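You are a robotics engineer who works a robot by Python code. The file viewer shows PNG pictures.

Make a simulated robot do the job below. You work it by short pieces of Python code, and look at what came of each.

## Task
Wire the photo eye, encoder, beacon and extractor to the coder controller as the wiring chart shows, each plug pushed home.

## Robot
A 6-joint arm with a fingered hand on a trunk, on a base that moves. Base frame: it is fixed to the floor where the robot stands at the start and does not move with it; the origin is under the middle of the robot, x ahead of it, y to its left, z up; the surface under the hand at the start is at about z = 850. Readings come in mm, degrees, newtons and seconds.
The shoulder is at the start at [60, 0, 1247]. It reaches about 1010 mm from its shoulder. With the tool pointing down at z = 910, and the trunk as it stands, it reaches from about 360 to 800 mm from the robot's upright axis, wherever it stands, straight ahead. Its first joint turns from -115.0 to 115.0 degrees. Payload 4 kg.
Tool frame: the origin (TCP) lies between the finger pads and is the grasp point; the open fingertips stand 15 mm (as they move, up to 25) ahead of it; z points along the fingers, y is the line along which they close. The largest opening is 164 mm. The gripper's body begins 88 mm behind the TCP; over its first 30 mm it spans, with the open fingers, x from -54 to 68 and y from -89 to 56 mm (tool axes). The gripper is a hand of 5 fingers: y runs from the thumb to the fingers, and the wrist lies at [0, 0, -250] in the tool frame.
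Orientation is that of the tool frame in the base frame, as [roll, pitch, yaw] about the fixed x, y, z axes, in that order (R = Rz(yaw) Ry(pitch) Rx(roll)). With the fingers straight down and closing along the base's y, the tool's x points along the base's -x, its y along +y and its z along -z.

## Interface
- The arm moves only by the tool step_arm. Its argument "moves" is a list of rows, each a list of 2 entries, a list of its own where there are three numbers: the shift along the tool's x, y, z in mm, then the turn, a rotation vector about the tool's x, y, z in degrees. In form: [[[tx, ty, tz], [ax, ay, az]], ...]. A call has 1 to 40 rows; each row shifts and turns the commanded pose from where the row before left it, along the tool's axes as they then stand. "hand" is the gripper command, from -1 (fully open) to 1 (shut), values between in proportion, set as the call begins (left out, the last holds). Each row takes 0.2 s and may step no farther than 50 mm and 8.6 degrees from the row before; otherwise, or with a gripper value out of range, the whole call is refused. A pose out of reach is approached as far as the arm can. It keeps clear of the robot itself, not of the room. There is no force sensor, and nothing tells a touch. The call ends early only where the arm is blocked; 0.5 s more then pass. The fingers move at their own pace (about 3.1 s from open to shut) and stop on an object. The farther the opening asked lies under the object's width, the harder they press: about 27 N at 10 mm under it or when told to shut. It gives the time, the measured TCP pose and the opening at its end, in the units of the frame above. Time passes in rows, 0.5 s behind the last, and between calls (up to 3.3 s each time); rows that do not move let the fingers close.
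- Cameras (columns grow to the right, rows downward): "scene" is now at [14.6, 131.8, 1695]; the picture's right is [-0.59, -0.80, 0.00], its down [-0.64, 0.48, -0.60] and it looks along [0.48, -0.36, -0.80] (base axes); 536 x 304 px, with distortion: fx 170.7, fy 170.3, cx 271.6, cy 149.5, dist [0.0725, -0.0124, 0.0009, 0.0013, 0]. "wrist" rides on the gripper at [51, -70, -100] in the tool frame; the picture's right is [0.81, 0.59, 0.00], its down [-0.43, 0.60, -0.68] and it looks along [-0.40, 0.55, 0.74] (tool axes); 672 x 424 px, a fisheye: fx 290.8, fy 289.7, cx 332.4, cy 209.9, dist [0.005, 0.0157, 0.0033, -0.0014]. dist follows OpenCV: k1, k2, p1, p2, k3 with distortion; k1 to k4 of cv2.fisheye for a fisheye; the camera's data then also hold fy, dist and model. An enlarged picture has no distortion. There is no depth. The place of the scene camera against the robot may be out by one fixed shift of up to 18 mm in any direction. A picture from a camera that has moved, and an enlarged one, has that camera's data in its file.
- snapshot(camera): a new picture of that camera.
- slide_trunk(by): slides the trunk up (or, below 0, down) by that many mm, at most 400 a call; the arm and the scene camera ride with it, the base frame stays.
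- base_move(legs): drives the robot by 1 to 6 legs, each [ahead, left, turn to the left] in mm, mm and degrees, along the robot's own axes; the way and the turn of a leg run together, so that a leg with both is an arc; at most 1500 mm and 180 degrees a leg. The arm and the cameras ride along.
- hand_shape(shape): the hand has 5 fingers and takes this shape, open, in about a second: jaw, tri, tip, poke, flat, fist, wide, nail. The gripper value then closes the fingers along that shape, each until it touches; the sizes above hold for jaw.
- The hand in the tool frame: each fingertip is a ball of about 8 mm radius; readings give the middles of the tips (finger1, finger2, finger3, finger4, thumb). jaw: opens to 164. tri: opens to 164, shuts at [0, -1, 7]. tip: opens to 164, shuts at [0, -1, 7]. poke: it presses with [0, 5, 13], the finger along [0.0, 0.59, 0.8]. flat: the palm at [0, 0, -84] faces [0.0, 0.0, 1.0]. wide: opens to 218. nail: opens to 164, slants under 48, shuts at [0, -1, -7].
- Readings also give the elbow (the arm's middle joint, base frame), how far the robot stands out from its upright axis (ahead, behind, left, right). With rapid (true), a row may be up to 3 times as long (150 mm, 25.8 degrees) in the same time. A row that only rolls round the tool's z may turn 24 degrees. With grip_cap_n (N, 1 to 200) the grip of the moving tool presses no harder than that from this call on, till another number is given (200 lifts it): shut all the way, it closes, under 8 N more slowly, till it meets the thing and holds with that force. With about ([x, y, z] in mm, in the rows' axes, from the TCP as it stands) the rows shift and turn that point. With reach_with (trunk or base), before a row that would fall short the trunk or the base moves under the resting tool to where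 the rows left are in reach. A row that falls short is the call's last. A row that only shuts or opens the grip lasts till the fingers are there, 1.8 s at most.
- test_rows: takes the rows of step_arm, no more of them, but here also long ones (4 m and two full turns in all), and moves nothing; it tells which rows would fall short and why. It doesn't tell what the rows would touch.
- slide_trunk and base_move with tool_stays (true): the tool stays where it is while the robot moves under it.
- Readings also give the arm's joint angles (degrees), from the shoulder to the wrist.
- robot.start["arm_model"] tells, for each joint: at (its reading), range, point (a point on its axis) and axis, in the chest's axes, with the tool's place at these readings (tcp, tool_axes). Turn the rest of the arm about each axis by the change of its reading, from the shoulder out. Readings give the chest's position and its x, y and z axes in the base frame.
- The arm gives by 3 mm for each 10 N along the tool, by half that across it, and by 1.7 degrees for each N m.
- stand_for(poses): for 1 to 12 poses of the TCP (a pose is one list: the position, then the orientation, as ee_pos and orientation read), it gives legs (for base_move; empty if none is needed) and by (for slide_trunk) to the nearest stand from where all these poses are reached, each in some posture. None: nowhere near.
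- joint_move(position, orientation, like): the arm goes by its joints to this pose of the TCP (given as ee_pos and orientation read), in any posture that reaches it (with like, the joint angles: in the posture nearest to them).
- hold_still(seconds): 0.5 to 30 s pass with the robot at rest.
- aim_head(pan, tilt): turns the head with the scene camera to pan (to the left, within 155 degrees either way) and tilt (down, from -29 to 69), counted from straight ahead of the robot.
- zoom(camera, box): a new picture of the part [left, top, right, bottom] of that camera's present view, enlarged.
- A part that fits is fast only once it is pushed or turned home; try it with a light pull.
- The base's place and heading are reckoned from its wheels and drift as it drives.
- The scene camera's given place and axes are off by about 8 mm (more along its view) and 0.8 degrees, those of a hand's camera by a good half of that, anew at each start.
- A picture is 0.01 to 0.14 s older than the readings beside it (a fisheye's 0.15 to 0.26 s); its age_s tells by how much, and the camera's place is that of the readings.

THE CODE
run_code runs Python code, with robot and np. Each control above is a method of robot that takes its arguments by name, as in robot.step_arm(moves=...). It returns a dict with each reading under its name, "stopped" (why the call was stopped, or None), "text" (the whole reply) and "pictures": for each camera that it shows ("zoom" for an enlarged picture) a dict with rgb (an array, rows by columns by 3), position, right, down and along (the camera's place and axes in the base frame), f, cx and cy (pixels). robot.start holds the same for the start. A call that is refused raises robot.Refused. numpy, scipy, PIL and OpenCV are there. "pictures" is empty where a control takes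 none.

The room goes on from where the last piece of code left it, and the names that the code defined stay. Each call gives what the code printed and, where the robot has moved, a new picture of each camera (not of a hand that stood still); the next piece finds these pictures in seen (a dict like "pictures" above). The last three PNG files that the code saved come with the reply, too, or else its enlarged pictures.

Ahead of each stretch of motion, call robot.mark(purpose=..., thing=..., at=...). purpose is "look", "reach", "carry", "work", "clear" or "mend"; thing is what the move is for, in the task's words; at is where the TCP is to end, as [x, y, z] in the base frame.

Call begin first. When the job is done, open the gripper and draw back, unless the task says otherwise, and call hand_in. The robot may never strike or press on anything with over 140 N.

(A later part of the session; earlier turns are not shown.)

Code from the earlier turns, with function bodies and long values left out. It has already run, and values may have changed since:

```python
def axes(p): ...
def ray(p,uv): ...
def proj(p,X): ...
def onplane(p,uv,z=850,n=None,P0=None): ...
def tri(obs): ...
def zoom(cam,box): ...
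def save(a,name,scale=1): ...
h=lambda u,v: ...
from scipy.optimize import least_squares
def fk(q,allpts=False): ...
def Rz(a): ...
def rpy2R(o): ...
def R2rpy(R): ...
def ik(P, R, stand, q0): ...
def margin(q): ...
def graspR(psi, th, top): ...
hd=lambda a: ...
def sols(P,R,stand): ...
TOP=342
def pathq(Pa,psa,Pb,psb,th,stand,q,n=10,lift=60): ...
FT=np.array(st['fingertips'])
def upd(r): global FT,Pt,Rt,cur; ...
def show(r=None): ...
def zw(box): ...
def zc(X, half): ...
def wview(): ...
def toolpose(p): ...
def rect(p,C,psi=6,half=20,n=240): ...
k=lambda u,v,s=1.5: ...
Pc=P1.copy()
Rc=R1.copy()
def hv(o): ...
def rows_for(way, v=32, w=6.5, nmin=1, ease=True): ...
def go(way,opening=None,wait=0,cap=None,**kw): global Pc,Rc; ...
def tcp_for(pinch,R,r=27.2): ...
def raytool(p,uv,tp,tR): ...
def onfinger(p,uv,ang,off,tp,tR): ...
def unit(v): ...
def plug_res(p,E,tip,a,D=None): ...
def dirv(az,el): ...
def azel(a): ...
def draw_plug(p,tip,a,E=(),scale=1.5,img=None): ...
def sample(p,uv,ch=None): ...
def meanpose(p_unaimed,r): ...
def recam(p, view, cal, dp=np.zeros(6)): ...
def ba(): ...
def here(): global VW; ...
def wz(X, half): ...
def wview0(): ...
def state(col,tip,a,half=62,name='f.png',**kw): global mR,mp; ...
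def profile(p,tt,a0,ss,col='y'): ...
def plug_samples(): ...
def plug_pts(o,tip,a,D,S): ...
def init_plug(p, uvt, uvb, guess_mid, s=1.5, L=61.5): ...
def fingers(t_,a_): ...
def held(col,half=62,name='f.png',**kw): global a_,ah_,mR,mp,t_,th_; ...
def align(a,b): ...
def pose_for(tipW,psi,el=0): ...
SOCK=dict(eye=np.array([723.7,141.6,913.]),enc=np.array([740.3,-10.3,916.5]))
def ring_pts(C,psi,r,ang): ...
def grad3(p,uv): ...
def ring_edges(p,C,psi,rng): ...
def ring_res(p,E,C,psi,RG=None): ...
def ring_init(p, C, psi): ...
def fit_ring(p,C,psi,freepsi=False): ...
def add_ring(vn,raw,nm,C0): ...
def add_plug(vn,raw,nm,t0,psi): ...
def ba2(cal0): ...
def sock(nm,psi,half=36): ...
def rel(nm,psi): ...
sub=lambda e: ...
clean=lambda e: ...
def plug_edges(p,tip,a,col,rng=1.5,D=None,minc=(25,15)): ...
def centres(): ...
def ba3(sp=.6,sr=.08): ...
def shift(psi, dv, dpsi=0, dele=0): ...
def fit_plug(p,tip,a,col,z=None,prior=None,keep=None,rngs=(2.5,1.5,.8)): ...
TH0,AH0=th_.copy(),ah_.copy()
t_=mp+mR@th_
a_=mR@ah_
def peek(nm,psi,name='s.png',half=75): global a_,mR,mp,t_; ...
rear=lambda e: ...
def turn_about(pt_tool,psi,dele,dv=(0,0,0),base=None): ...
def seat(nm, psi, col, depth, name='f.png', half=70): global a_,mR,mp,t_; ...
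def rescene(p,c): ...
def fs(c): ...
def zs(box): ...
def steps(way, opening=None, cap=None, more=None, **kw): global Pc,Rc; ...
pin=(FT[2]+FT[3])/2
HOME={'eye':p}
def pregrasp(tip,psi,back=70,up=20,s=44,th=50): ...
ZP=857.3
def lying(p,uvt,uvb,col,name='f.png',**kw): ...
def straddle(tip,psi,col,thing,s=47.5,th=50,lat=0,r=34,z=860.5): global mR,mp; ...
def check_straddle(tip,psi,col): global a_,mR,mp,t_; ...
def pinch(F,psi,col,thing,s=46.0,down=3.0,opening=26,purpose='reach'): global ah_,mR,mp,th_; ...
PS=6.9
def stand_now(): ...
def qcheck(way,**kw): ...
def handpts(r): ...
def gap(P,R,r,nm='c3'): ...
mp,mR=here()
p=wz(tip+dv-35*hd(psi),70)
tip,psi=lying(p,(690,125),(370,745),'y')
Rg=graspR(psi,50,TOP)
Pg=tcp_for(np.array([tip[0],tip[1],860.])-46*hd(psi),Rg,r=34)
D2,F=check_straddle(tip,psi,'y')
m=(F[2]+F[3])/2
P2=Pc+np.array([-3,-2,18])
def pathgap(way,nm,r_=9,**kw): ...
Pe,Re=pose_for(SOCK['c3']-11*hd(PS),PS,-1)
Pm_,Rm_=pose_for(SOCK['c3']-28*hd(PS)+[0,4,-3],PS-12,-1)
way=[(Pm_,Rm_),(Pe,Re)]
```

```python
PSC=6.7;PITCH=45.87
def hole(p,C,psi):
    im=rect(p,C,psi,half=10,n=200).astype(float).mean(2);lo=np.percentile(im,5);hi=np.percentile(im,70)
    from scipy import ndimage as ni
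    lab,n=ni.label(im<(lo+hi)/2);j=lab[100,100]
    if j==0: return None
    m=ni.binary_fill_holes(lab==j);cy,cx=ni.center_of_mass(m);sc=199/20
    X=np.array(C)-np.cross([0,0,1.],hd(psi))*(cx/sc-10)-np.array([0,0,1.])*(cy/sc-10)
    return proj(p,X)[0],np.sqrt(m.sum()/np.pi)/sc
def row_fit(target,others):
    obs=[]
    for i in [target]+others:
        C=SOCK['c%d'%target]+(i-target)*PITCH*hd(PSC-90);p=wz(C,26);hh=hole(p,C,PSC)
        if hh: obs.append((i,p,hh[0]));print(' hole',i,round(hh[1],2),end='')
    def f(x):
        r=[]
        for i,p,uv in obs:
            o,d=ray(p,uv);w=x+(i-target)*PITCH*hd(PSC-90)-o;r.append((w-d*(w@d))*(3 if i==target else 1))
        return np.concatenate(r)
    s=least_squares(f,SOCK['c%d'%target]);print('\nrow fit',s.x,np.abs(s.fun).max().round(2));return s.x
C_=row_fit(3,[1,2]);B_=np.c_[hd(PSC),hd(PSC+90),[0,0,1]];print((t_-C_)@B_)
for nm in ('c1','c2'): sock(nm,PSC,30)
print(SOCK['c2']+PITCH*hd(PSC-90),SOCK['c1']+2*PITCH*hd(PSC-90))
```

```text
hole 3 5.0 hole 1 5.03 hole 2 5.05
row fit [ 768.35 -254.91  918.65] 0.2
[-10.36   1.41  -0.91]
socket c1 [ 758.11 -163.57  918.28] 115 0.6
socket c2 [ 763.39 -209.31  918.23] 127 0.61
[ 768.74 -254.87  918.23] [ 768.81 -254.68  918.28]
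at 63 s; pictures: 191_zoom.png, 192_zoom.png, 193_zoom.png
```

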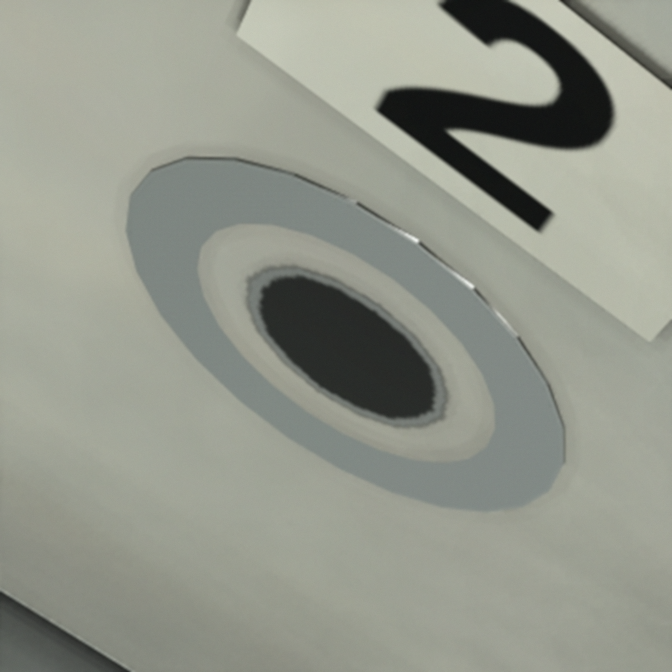

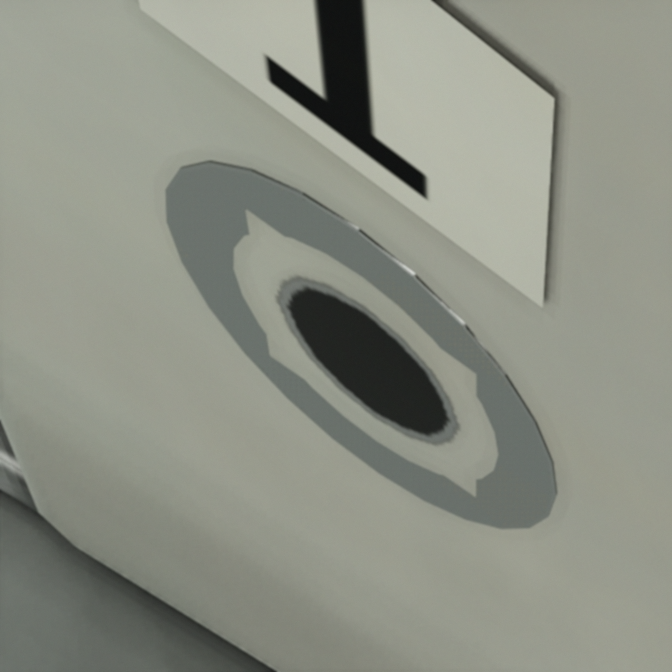

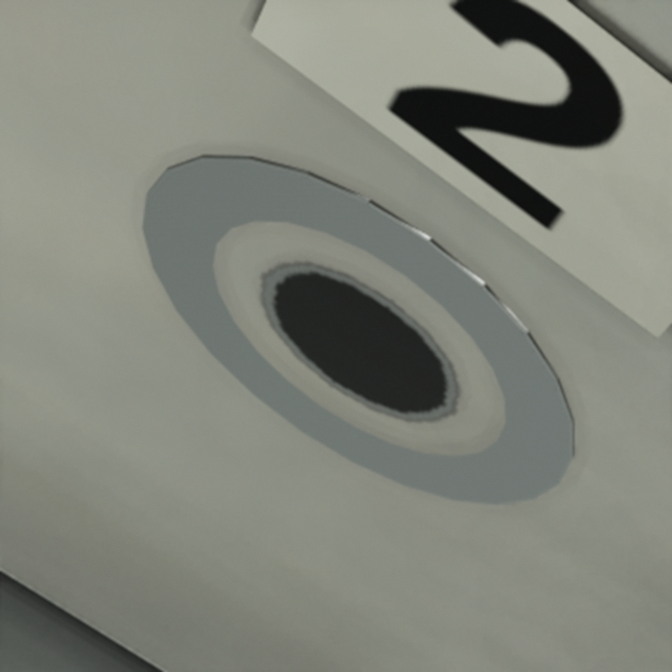

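```python
def enter(nm,psi,e,dpsi,dele,thing,depth=6):
    w1=shift(psi,[min(3,-e[0]-3),-e[1],-e[2]],dpsi,dele);w2=shift(psi,[-e[0]-2,-e[1],-e[2]],dpsi,dele);w3=shift(psi,[-e[0]+depth,-e[1],-e[2]+.3],dpsi,dele)
    robot.mark(purpose='work',thing=thing,at=w3[0].tolist())
    go([w1,w2,w3],v=3.2,w=1.5)
    return peek(nm,psi,half=70)
H1=enter('c3',PSC,[-10.6,1.55,-0.6],0,2,'push yellow plug into controller socket 3')
```

```text
rows 8 t 64.7 err [-0.91  1.04 -0.64] [0.02 0.27 0.19] open 31.9 q [29.6, 55.5, 0.0, 91.3, -73.0, -27.0, 153.1]
[[  7.46  -0.94  -3.6 ]
 [  3.23   9.46  -2.2 ]
 [ -6.83  12.29   1.5 ]
 [ -8.71 -13.97   0.7 ]
 [  3.02 -10.27  -1.2 ]]
tip - socket (along,left,up) [ 4.28 -0.1  -1.03] axis [ 0.02 -2.  ]
at 65 s; pictures: scene, wrist, s.png
```

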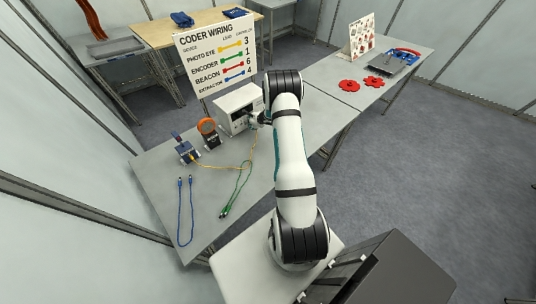

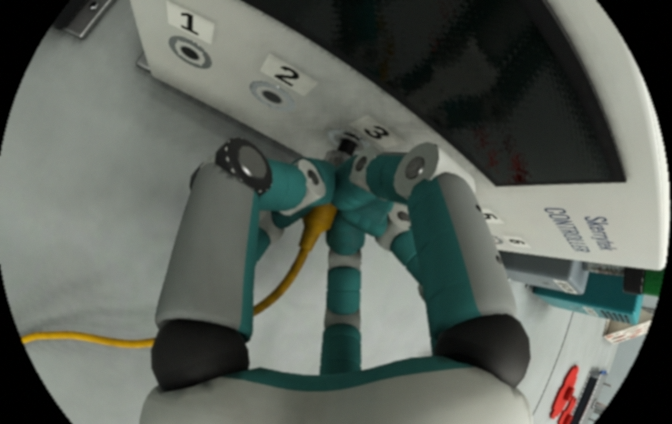

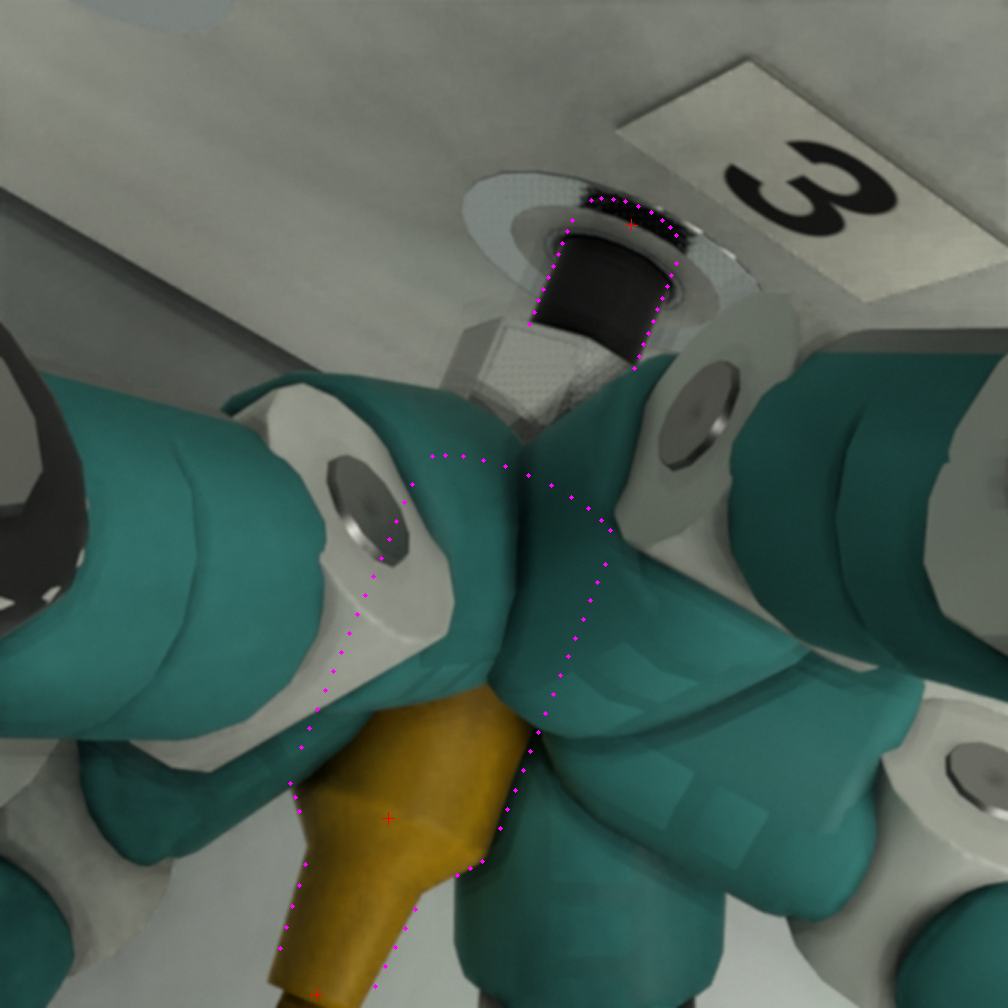

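```python
def press(nm,psi,col,thing,tilt,adv=12.5,up=2.5):
    global pin
    pin=(FT[2]+FT[3])/2
    way=[turn_about(pin,psi,tilt*a,(adv*b,0,up*b)) for a,b in [(.33,.06),(.66,.2),(1,.4),(1,.62),(1,.83),(1,1),(1,1)]]
    robot.mark(purpose='work',thing=thing,at=way[-1][0].tolist())
    steps(way,opening=0)
    return seat(nm,psi,col,11.5)
H3,e=press('c3',PSC,'y','push yellow plug home in controller socket 3',9)
```

```text
rows 7 t 66.5 err [-5.46  0.8  -3.35] [-0.11  0.77  0.18] open 32.1 q [30.5, 58.2, 0.0, 91.9, -59.1, -35.3, 139.1]
21 0.1 tip - socket (along,left,up) [12.39 -0.05  0.25] axis [ 0.78 -0.7 ]
[[  7.46  -0.94  -3.6 ]
 [  1.56   9.13  -2.9 ]
 [ -6.83  12.29   1.5 ]
 [ -8.59 -14.67   1.  ]
 [  2.9  -10.2   -0.6 ]] 
 [[-35.    -0.04  18.09]
 [-37.85 -10.05  12.77]
 [-38.84 -13.19   3.34]
 [-39.7   13.79   2.17]
 [-34.82   9.23  12.64]]
at 66 s; pictures: scene, wrist, f.png
```

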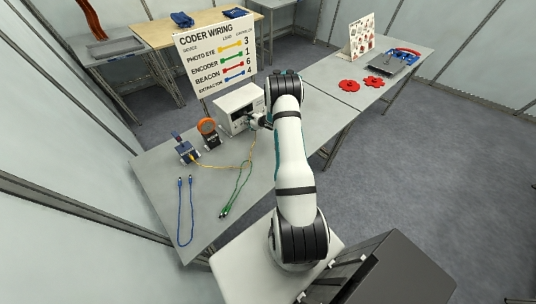

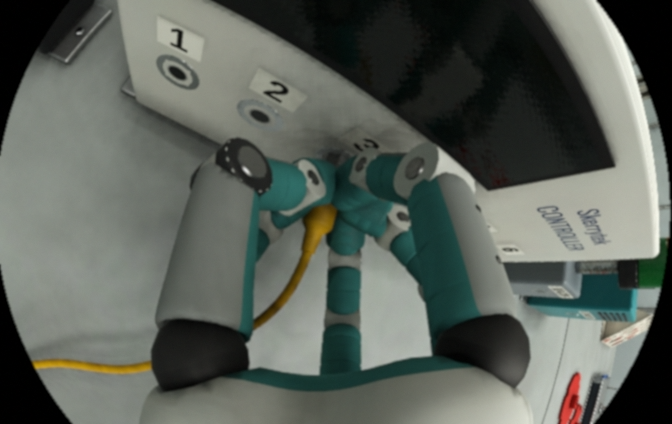

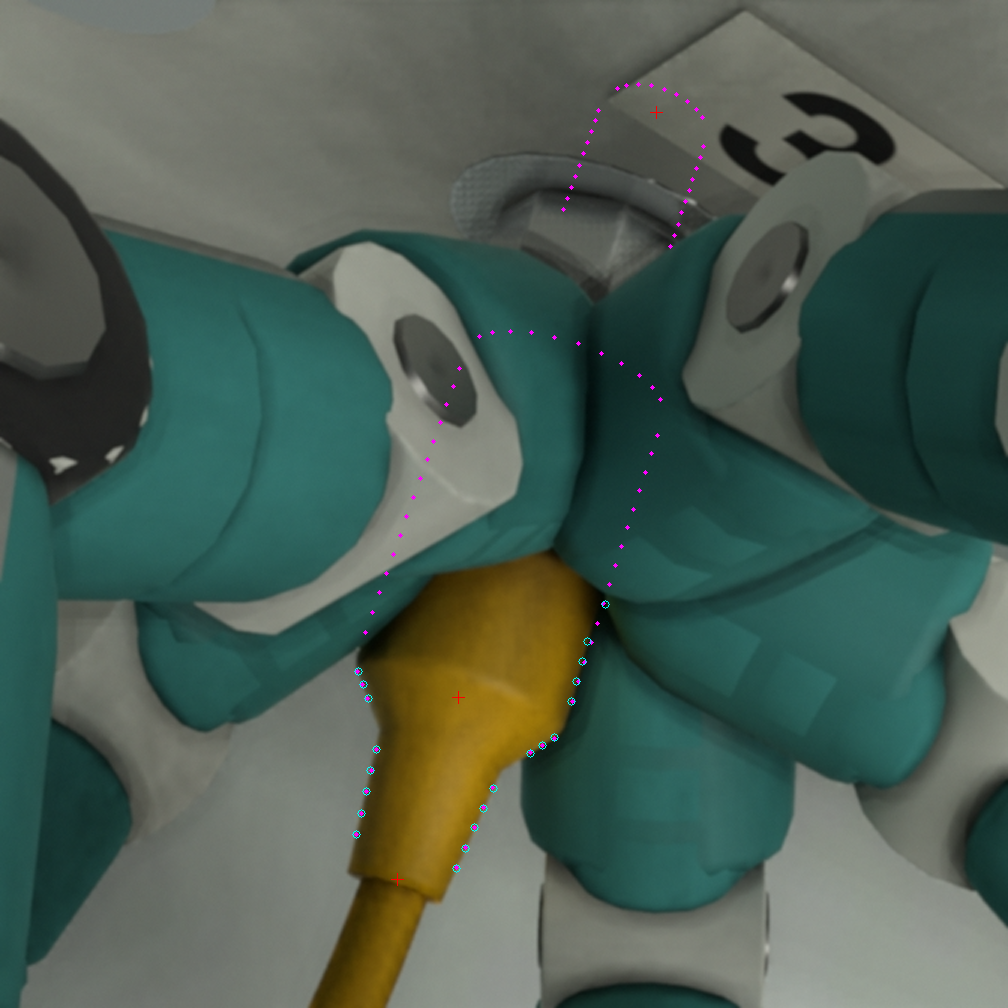

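```python
def pull(nm,psi,col,thing,extra=2.6):
    lag=(Pc-mp)@hd(psi);dz=(mp-Pc)[2]+0.7
    way=[turn_about(pin,psi,0,(-(lag+extra)*a,0,min(dz,0)*a)) for a in (.35,.7,1)]
    robot.mark(purpose='work',thing=thing,at=way[-1][0].tolist())
    steps(way)
    return seat(nm,psi,col,11.5)
H4,e=pull('c3',PSC,'y','light pull on yellow plug in controller socket 3')
```

```text
rows 3 t 67.5 err [ 2.76  0.71 -1.23] [-0.15  0.24  0.22] open 31.9 q [30.7, 57.9, 0.0, 92.6, -58.2, -36.3, 137.8]
21 0.1 tip - socket (along,left,up) [12.69  0.21  0.14] axis [ 0.83 -0.67]
[[  7.46  -0.94  -3.6 ]
 [  3.61   8.95  -2.1 ]
 [ -6.83  12.29   1.5 ]
 [ -8.46 -14.42   1.6 ]
 [  2.9  -10.2   -0.6 ]] 
 [[-35.74  -0.09  17.97]
 [-36.75  -9.97  13.94]
 [-39.45 -13.27   3.22]
 [-39.73  13.45   1.76]
 [-35.51   9.17  12.5 ]]
at 68 s; pictures: scene, wrist, f.png
```

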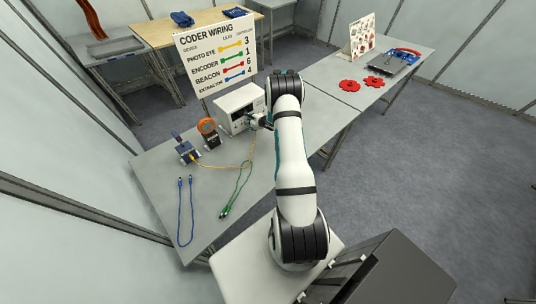

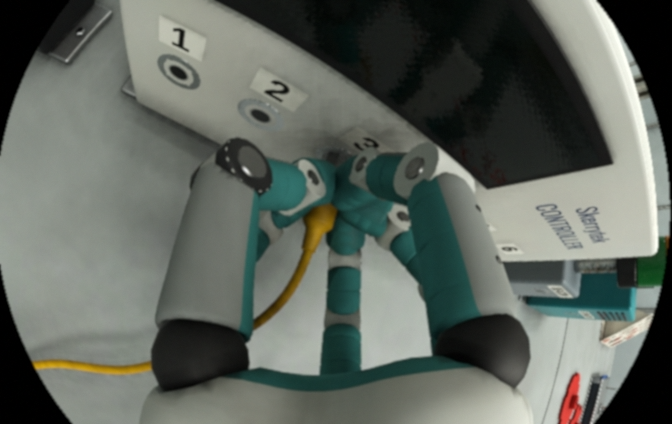

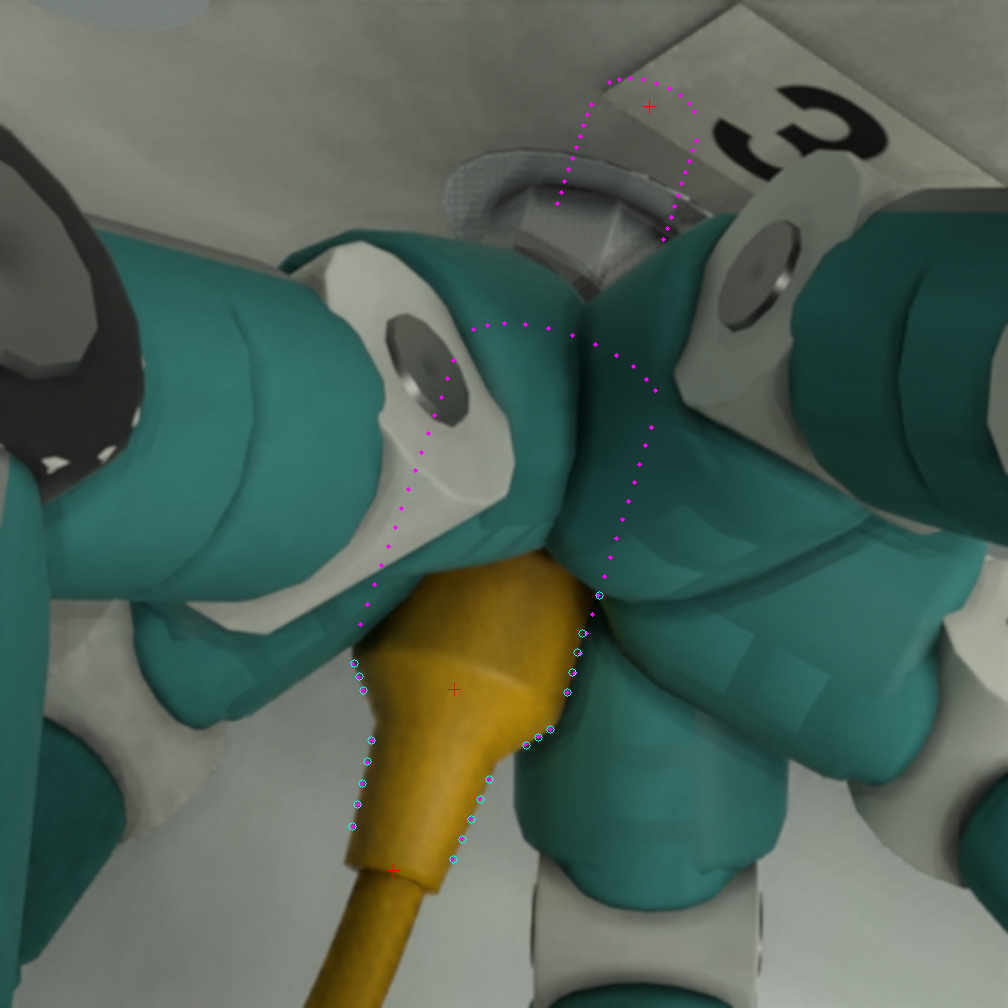

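```python
qg=zs([208,198,240,226]);save(qg,'s.png',2)
q=zs([170,125,280,230]);save(q,'s2.png',2)
```

```text
at 68 s; pictures: s.png, s2.png
```

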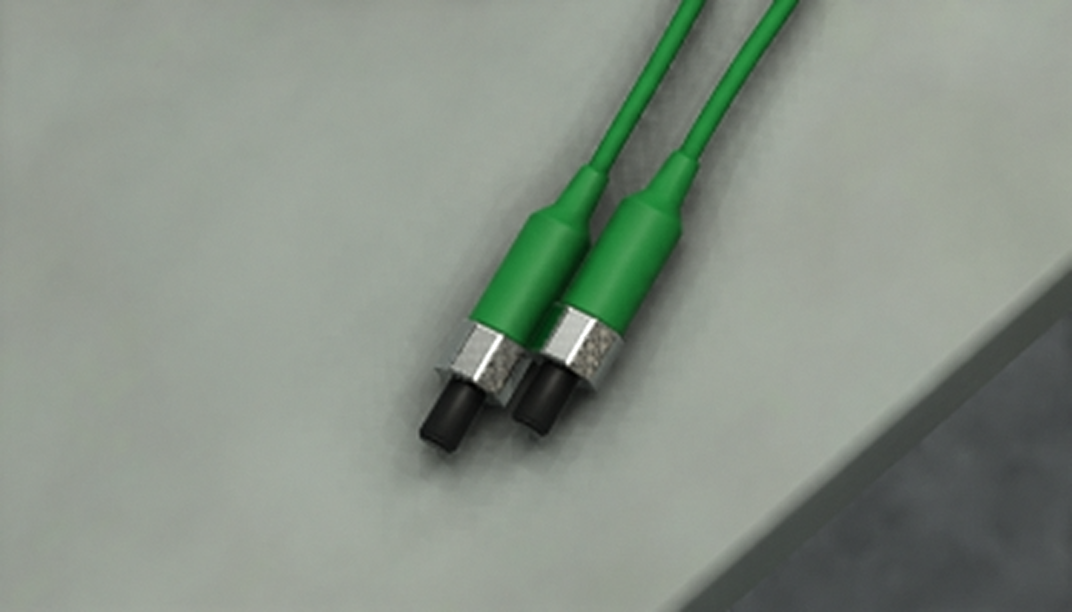

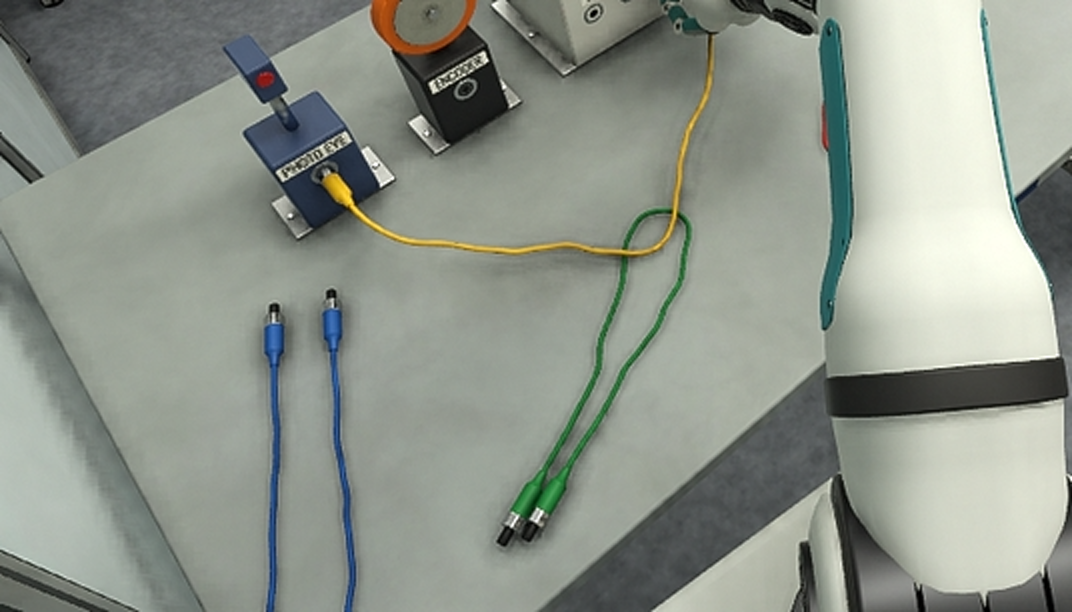

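```python
g1t,g1b=onplane(qg,h(437,440),ZP),onplane(qg,h(595,172),ZP);g2t,g2b=onplane(qg,h(531,424),ZP),onplane(qg,h(686,158),ZP)
pg=azel(unit(g1t-g1b))[0];print(g1t,g1b,pg,g2t,g2b,azel(unit(g2t-g2b))[0])
Bg=np.c_[-hd(pg),hd(pg+90)]
print('g2 tip,tail (s,left)',(g2t-g1t)@Bg,(g2b-g1t)@Bg)
for a,b in [((640,85),(728,85)),((686,5),(783,5))]: print((onplane(qg,h(*a),854)-g1t)@Bg,(onplane(qg,h(*b),854)-g1t)@Bg)
for a,b in [((585,395),(612,400)),((598,370),(628,365)),((605,325),(660,320))]: print((onplane(q,h(*a),852)-g1t)@Bg,(onplane(q,h(*b),852)-g1t)@Bg)
print('edge',onplane(qg,h(1060,258),850),onplane(qg,h(680,600),850))
for ps in (100,pg,140):
    R=graspR(ps,48,TOP);print(ps,ik(tcp_for(g1t-46*hd(ps),R,34),R,stand_now(),[4,53,0,115,-119,-50,122]))
```

```text
[347.71 161.18 857.3 ] [378.83 108.06 857.3 ] 120.35628913446655 [339.03 143.87 857.3 ] [369.86  90.58 857.3 ] 120.04552555960743
g2 tip,tail (s,left) [10.56 16.24] [72.12 16.57]
[82.97 -2.46] [90.74 15.44]
[102.92  -2.72] [111.61  17.28]
[135.5   -5.12] [140.86  18.65]
[160.32  -6.58] [175.08  15.36]
[201.13 -22.98] [225.63  20.45]
edge [305.39  35.37 850.  ] [291.93 135.63 850.  ]
100 (array([   9.46,   47.84,    0.  ,  132.  , -109.63,  -48.04,  108.27]), np.float64(5.034407085543712e-13))
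120.35628913446655 (array([   3.93,   49.99,    0.  ,  121.03, -130.17,  -53.45,  117.29]), np.float64(1.1432676149428811e-12))
140 (array([  -2.65,   52.91,    0.  ,  111.15, -144.65,  -60.46,  120.4 ]), np.float64(4.689523589516457e-13))
at 68 s; pictures: none, as the robot has not moved
```

```python
def release_way(psi):
    pin=(FT[2]+FT[3])/2
    return [turn_about(pin,psi,a,dv) for a,dv in [(3,(1,0,5)),(6,(-1,0,10)),(8,(-6,0,14)),(8,(-16,0,20)),(6,(-32,0,34)),(3,(-52,0,54))]]
way=release_way(PSC)
robot.mark(purpose='clear',thing='yellow plug in controller socket 3',at=way[-1][0].tolist())
r=steps(way,opening=52)
mp,mR=here();HOME['c3']=wz(SOCK['c3']-20*hd(PSC),45);save(HOME['c3'],'s2.png',1)
Pa,Ra=pregrasp(g1t-13.5*hd(pg+90),pg,back=0,up=38,s=92,th=48)
way=[(np.array([560,-130,1000.]),graspR(55,52,TOP)),(Pa+[25,-35,35],graspR(pg-15,49,TOP)),(Pa,Ra)]
Q=qcheck(way,v=40,w=7.8)
robot.mark(purpose='reach',thing='green lead plug',at=Pa.tolist())
r=go(way,v=40,w=7.8)
mp,mR=here();p=wz(g1t-60*hd(pg),90);save(p,'s.png',1.5)
```

```text
rows 6 t 69.2 err [1.98 1.73 0.52] [-0.12  0.16 -0.03] open 51.7 q [34.6, 48.1, 0.0, 104.9, -57.9, -41.7, 134.5]
q min [   8.   38.  106. -138.  -61.  124.] max [ 39.  48. 120. -62. -43. 142.] step [ 4.  2.  2. 10.  3.  3.]
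rows 17 t 73.5 err [-0.78  0.49 -3.12] [-0.28  0.02 -0.01] open 51.6 q [7.8, 45.7, 0.0, 117.4, -137.4, -59.3, 123.5]
at 74 s; pictures: scene, wrist, s2.png, s.png
```

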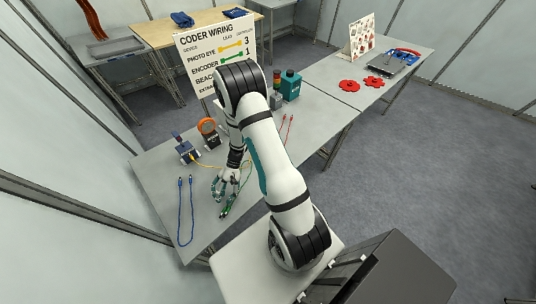

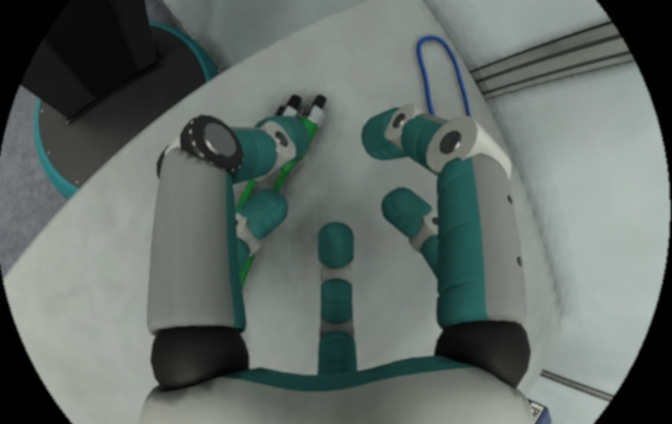

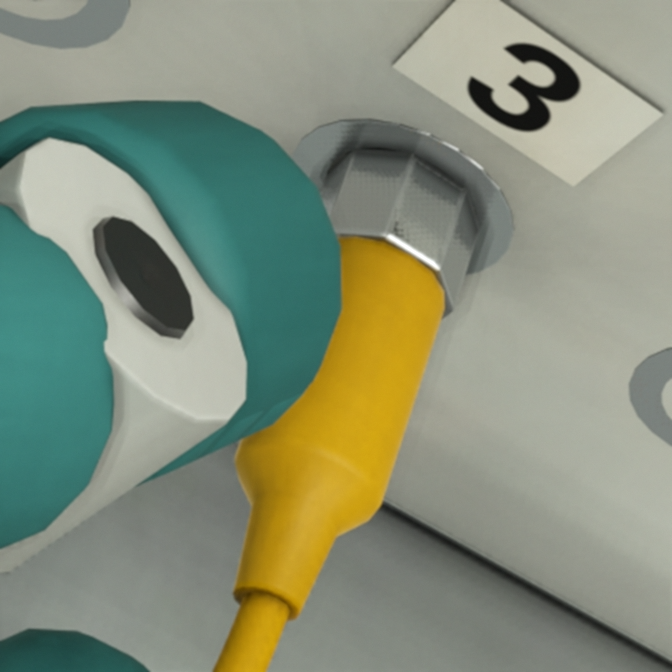

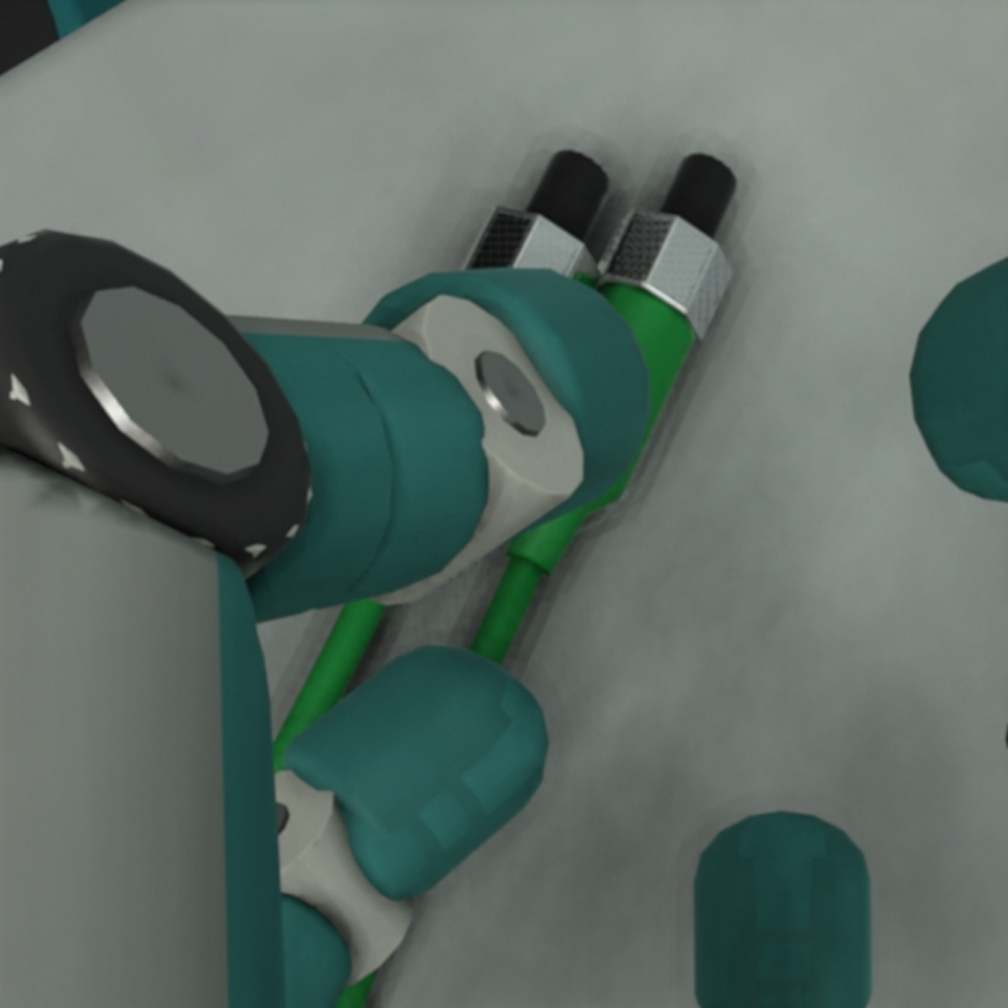

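```python
print('mp-Pc',mp-Pc)
tip,psi=lying(p,(708,178),(528,558),'g',rngs=(1.2,.8))
Bg=np.c_[-hd(psi),hd(psi+90)]
for uv,z in [((580,176),ZP),((490,645),855),((362,612),855),((295,735),854),((355,995),853)]: print(uv,(onplane(p,k(*uv),z)-tip)@Bg)
print(fingers(tip,hd(psi)))
```

```text
mp-Pc [-0.72  0.5  -3.66]
clicks [348.52 158.57 857.3 ] 119.97608157760239 60.18526928321
fit [346.98 163.96 850.24] [120.99   2.01] 55 0.078
(580, 176) [15.76 17.25]
(490, 645) [77.91  1.88]
(362, 612) [81.35 18.48]
(295, 735) [98.95 19.36]
(355, 995) [126.37  -1.26]
[[-52.54 -10.96  91.03]
 [-70.42 -42.8   73.31]
 [-93.66 -31.16  45.83]
 [-94.38   9.8   46.39]
 [-68.86  21.26  73.01]]
at 74 s; pictures: f.png
```

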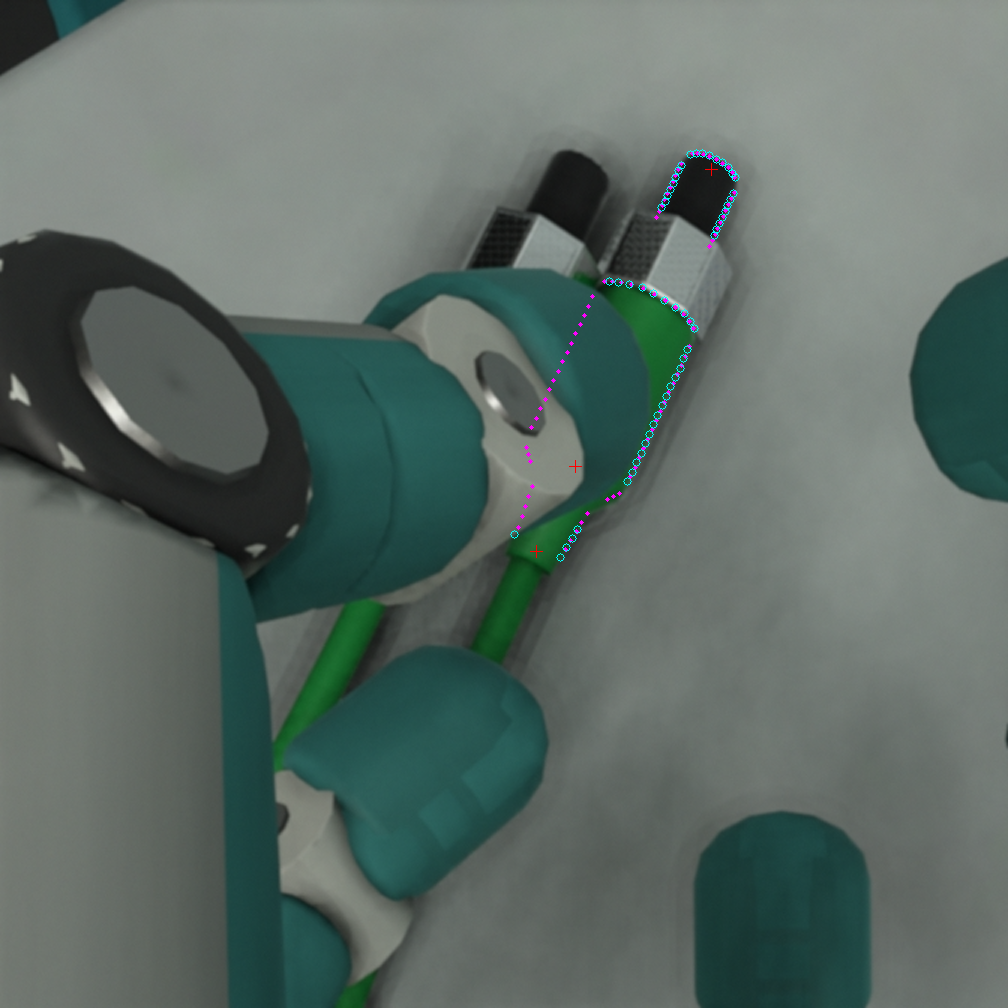

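```python
psi=120.5;f_,l_=hd(psi),hd(psi+90);Z_=np.array([0,0,1.])
R50=graspR(psi,50,TOP);pin=(FT[2]+FT[3])/2
def at(ds,dl,dz,R=None):
    R=Rc if R is None else R
    return Pc+Rc@pin+ds*f_+dl*l_+dz*Z_-R@pin,R
way=[at(1,.3,-24),at(3,.5,-35),at(10,2.5,-36),at(18,8.5,-36),at(28,12,-36),at(46,12,-36,R50)]
robot.mark(purpose='reach',thing='green lead plug',at=way[-1][0].tolist())
r=go(way,v=8,w=2)
tip=np.array([347.5,160.8,856.5])
D4,F=check_straddle(tip,psi,'g');print(mp-Pc)
```

```text
rows 13 t 76.5 err [-1.    0.99 -2.36] [-0.37  0.1  -0.05] open 51.3 q [4.5, 50.3, 0.0, 120.1, -130.9, -55.6, 117.8]
fit [348.6  155.1  866.01] [119.48   0.02] 16 0.151
[[ 34.46  -0.89   7.  ]
 [  9.63  31.2    5.9 ]
 [-26.44  19.9    7.1 ]
 [-27.09 -19.84   7.4 ]
 [  9.84 -32.87   6.8 ]] 
pair along,left,up [-38.69 -24.48  -4.66] [-39.54  15.26  -5.17]
[ 0.06  0.75 -2.4 ]
at 77 s; pictures: scene, wrist, f.png
```

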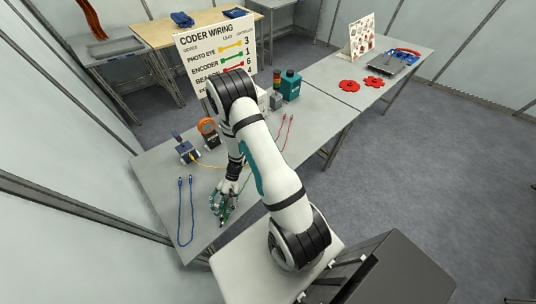

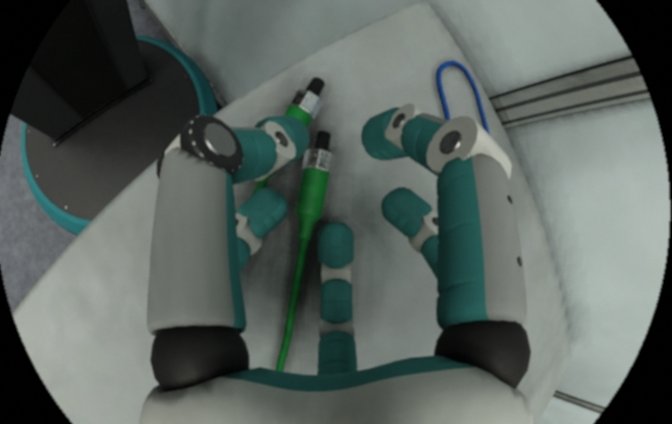

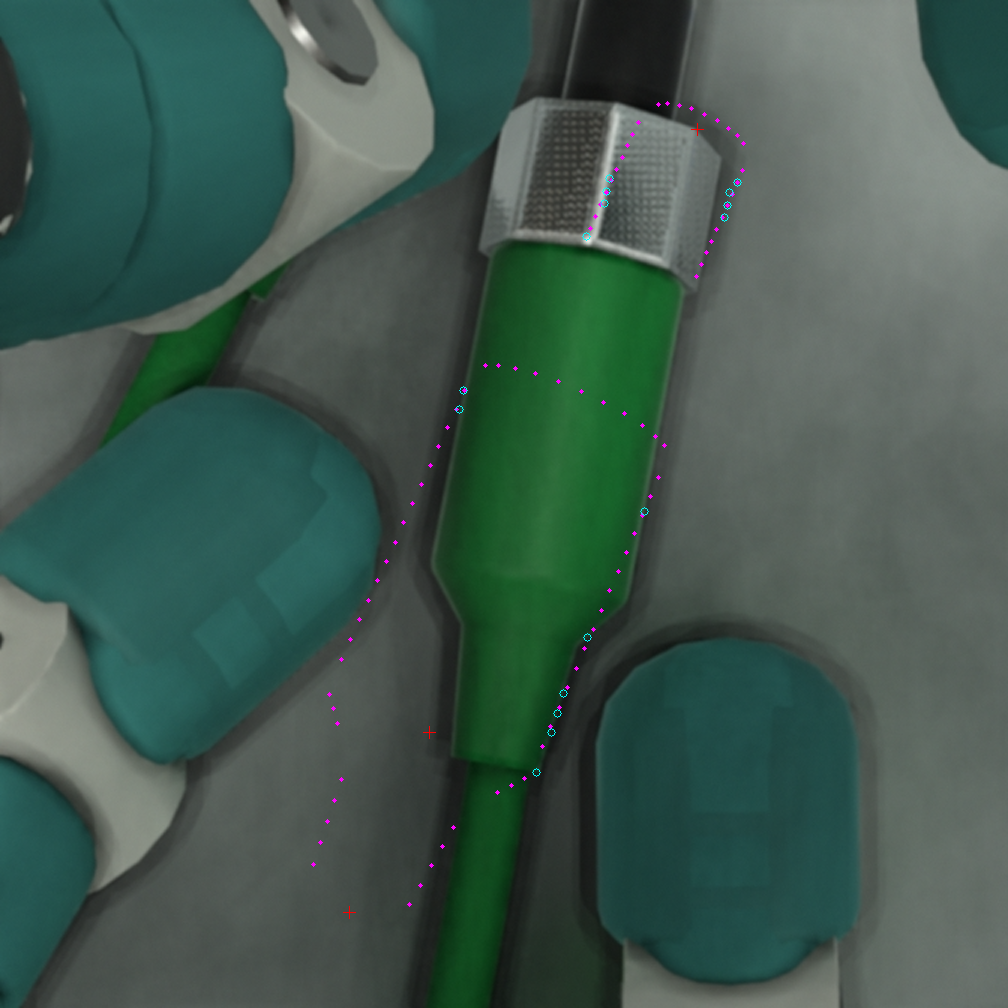

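```python
p=wz(tip-22*hd(psi),95);save(p,'s.png',1.5)
t0=onplane(D4,k(632,-25),856.5);b0=onplane(D4,k(496,765),856.5);print(np.linalg.norm(t0-b0))
t0=b0+61.5*unit(t0-b0)
D4,F=check_straddle(t0,azel(unit(t0-b0))[0],'g')
```

```text
62.23360992808062
fit [337.34 163.25 855.48] [133.06  -1.47] 83 0.132
[[ 34.46  -0.89   7.  ]
 [  9.63  31.2    5.9 ]
 [-26.44  19.9    7.1 ]
 [-27.09 -19.84   7.4 ]
 [  9.84 -32.87   6.8 ]] 
pair along,left,up [-57.12 -17.38   4.39] [-48.61  21.44   4.1 ]
at 77 s; pictures: s.png, f.png
```

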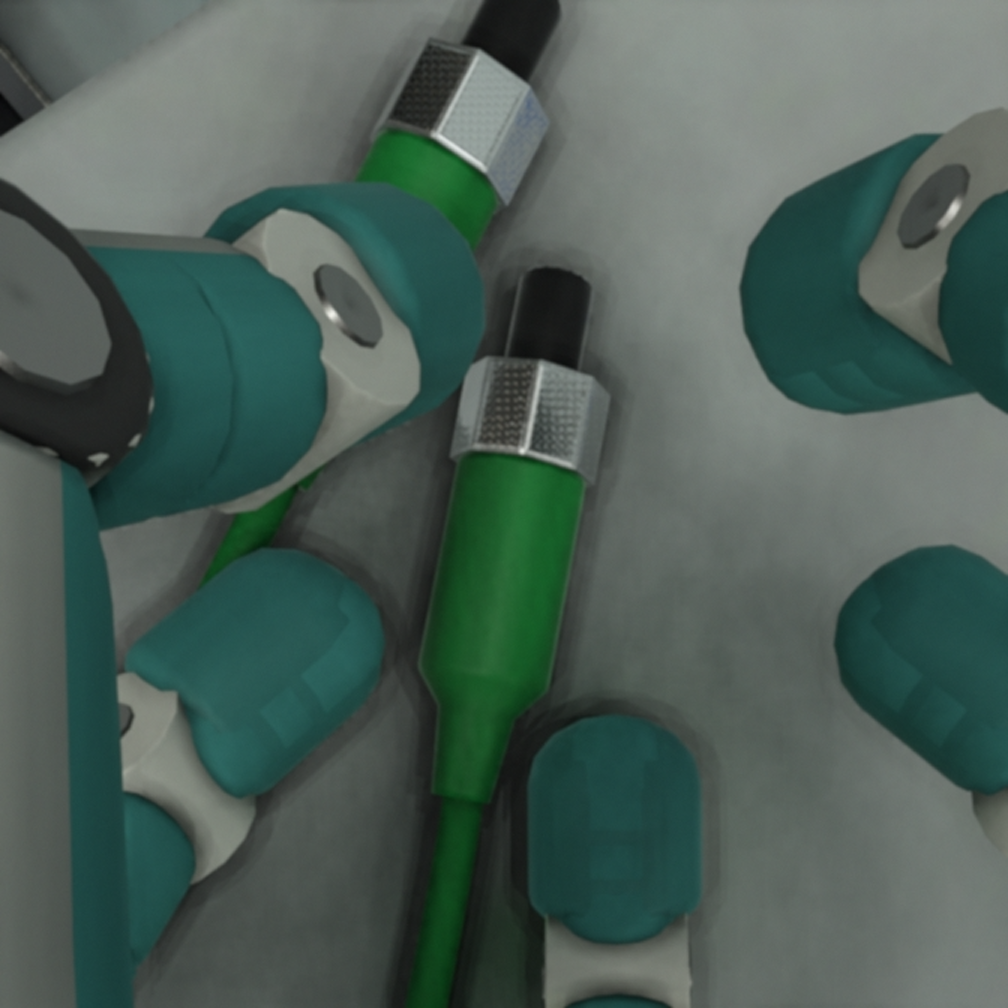

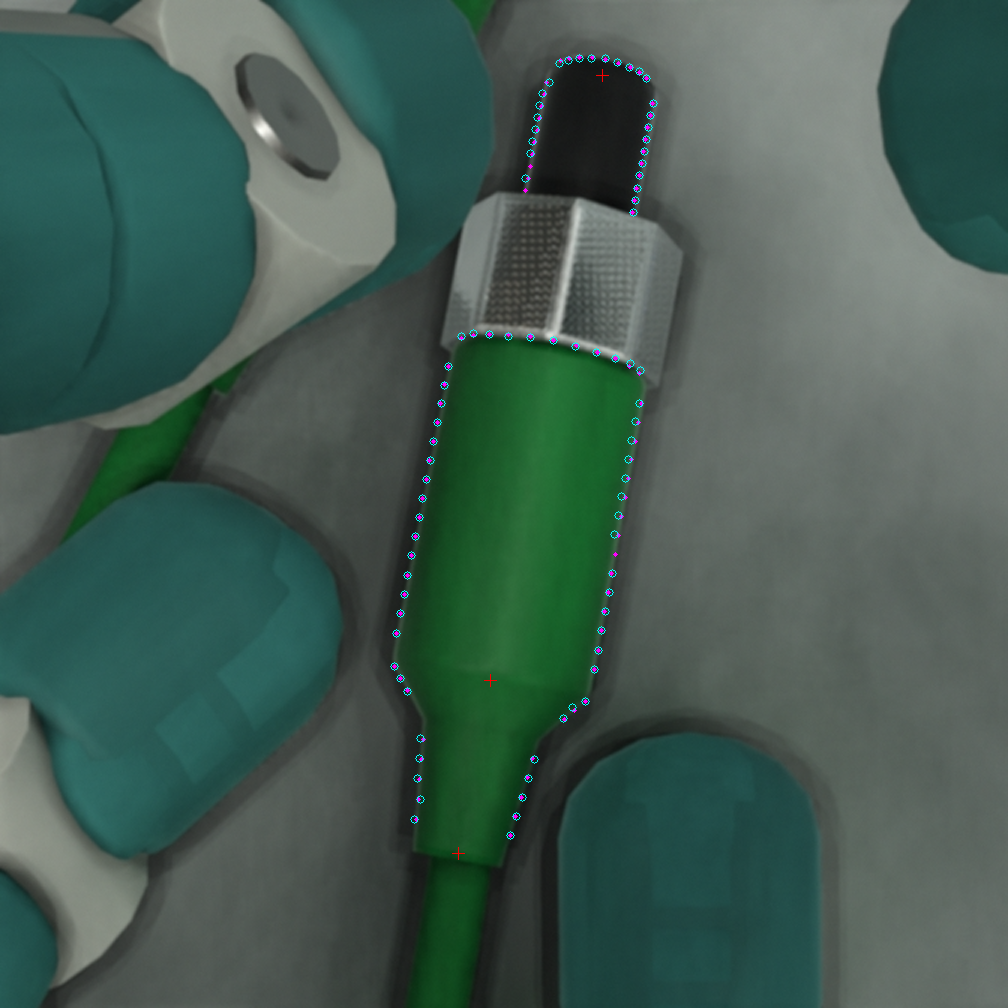

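```python
tip=t_.copy();psi=azel(a_)[0];Bg=np.c_[-hd(psi),hd(psi+90)]
for uv,z in [((203,385),855),((150,440),854),((100,505),853),((80,545),852.5)]: print(uv,(onplane(D4,k(*uv),z)-tip)@Bg)
print('g2 tip',onplane(p,k(520,5),856),(onplane(p,k(520,5),856)-tip)@Bg)
print(fingers(tip,hd(psi)))
q=zs([195,180,255,235]);save(q,'s2.png',2)
```

```text
(203, 385) [32.27 25.42]
(150, 440) [36.96 28.09]
(100, 505) [42.26 30.37]
(80, 545) [45.33 31.06]
g2 tip [308.69 177.4  856.  ] [-29.9   11.28]
[[-14.07  -5.91  52.41]
 [-37.59 -33.45  34.06]
 [-56.99 -17.38   5.85]
 [-48.49  21.44   5.34]
 [-22.77  28.9   33.93]]
at 77 s; pictures: s2.png
```

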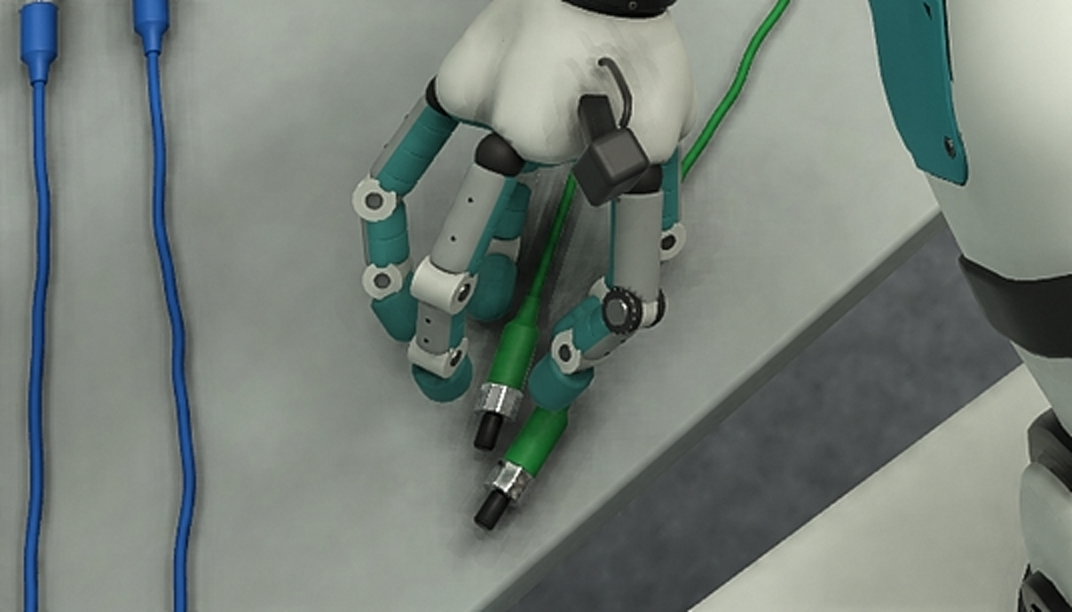

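```python
Rg=graspR(psi,50,TOP);err=mp-Pc
Pg=tcp_for(tip-47*hd(psi)+[0,0,3.5],Rg,r=34)-err
print(ik(Pg,Rg,stand_now(),cur['joint angles']))
robot.mark(purpose='reach',thing='green lead plug',at=Pg.tolist())
go([(Pg,Rg)],v=8,w=4.5)
D2,F=check_straddle(tip,psi,'g')
F=fingers(t_,hd(psi));m=(F[2]+F[3])/2;print(m)
if abs(m[1])<3 and abs(m[0]+46)<4:
    G5=pinch(F,psi,'g','green lead plug',down=3)
```

```text
(array([   0.48,   52.01,    0.  ,  115.08, -139.88,  -59.45,  118.89]), np.float64(3.259481144804403e-13))
rows 5 t 78.0 err [ 0.14 -0.76 -0.35] [-0.35  0.24  0.11] open 51.3 q [0.4, 52.0, 0.0, 115.0, -140.1, -59.4, 119.2]
fit [336.7  162.47 856.8 ] [133.57  -1.45] 81 0.09
[[ 34.46  -0.89   7.  ]
 [  9.63  31.2    5.9 ]
 [-26.44  19.9    7.1 ]
 [-25.77 -20.68   5.8 ]
 [  9.84 -32.87   6.8 ]] 
pair along,left,up [-47.41 -19.11   3.07] [-47.71  21.46   4.66]
[-47.46   0.75   5.06]
[-0.53  1.5  -8.06]
rows 4 t 79.3 err [-0.73 -1.16 -1.38] [-0.1   0.1  -0.01] open 27.4 q [0.2, 53.2, 0.0, 114.5, -139.5, -58.9, 118.5]
[[  9.32  -0.55   1.8 ]
 [  3.2    8.61  -0.2 ]
 [ -9.38  14.62   3.2 ]
 [ -8.82 -12.65   3.1 ]
 [  4.51 -13.57   1.8 ]]
at 79 s; pictures: scene, wrist, f.png, s.png
```

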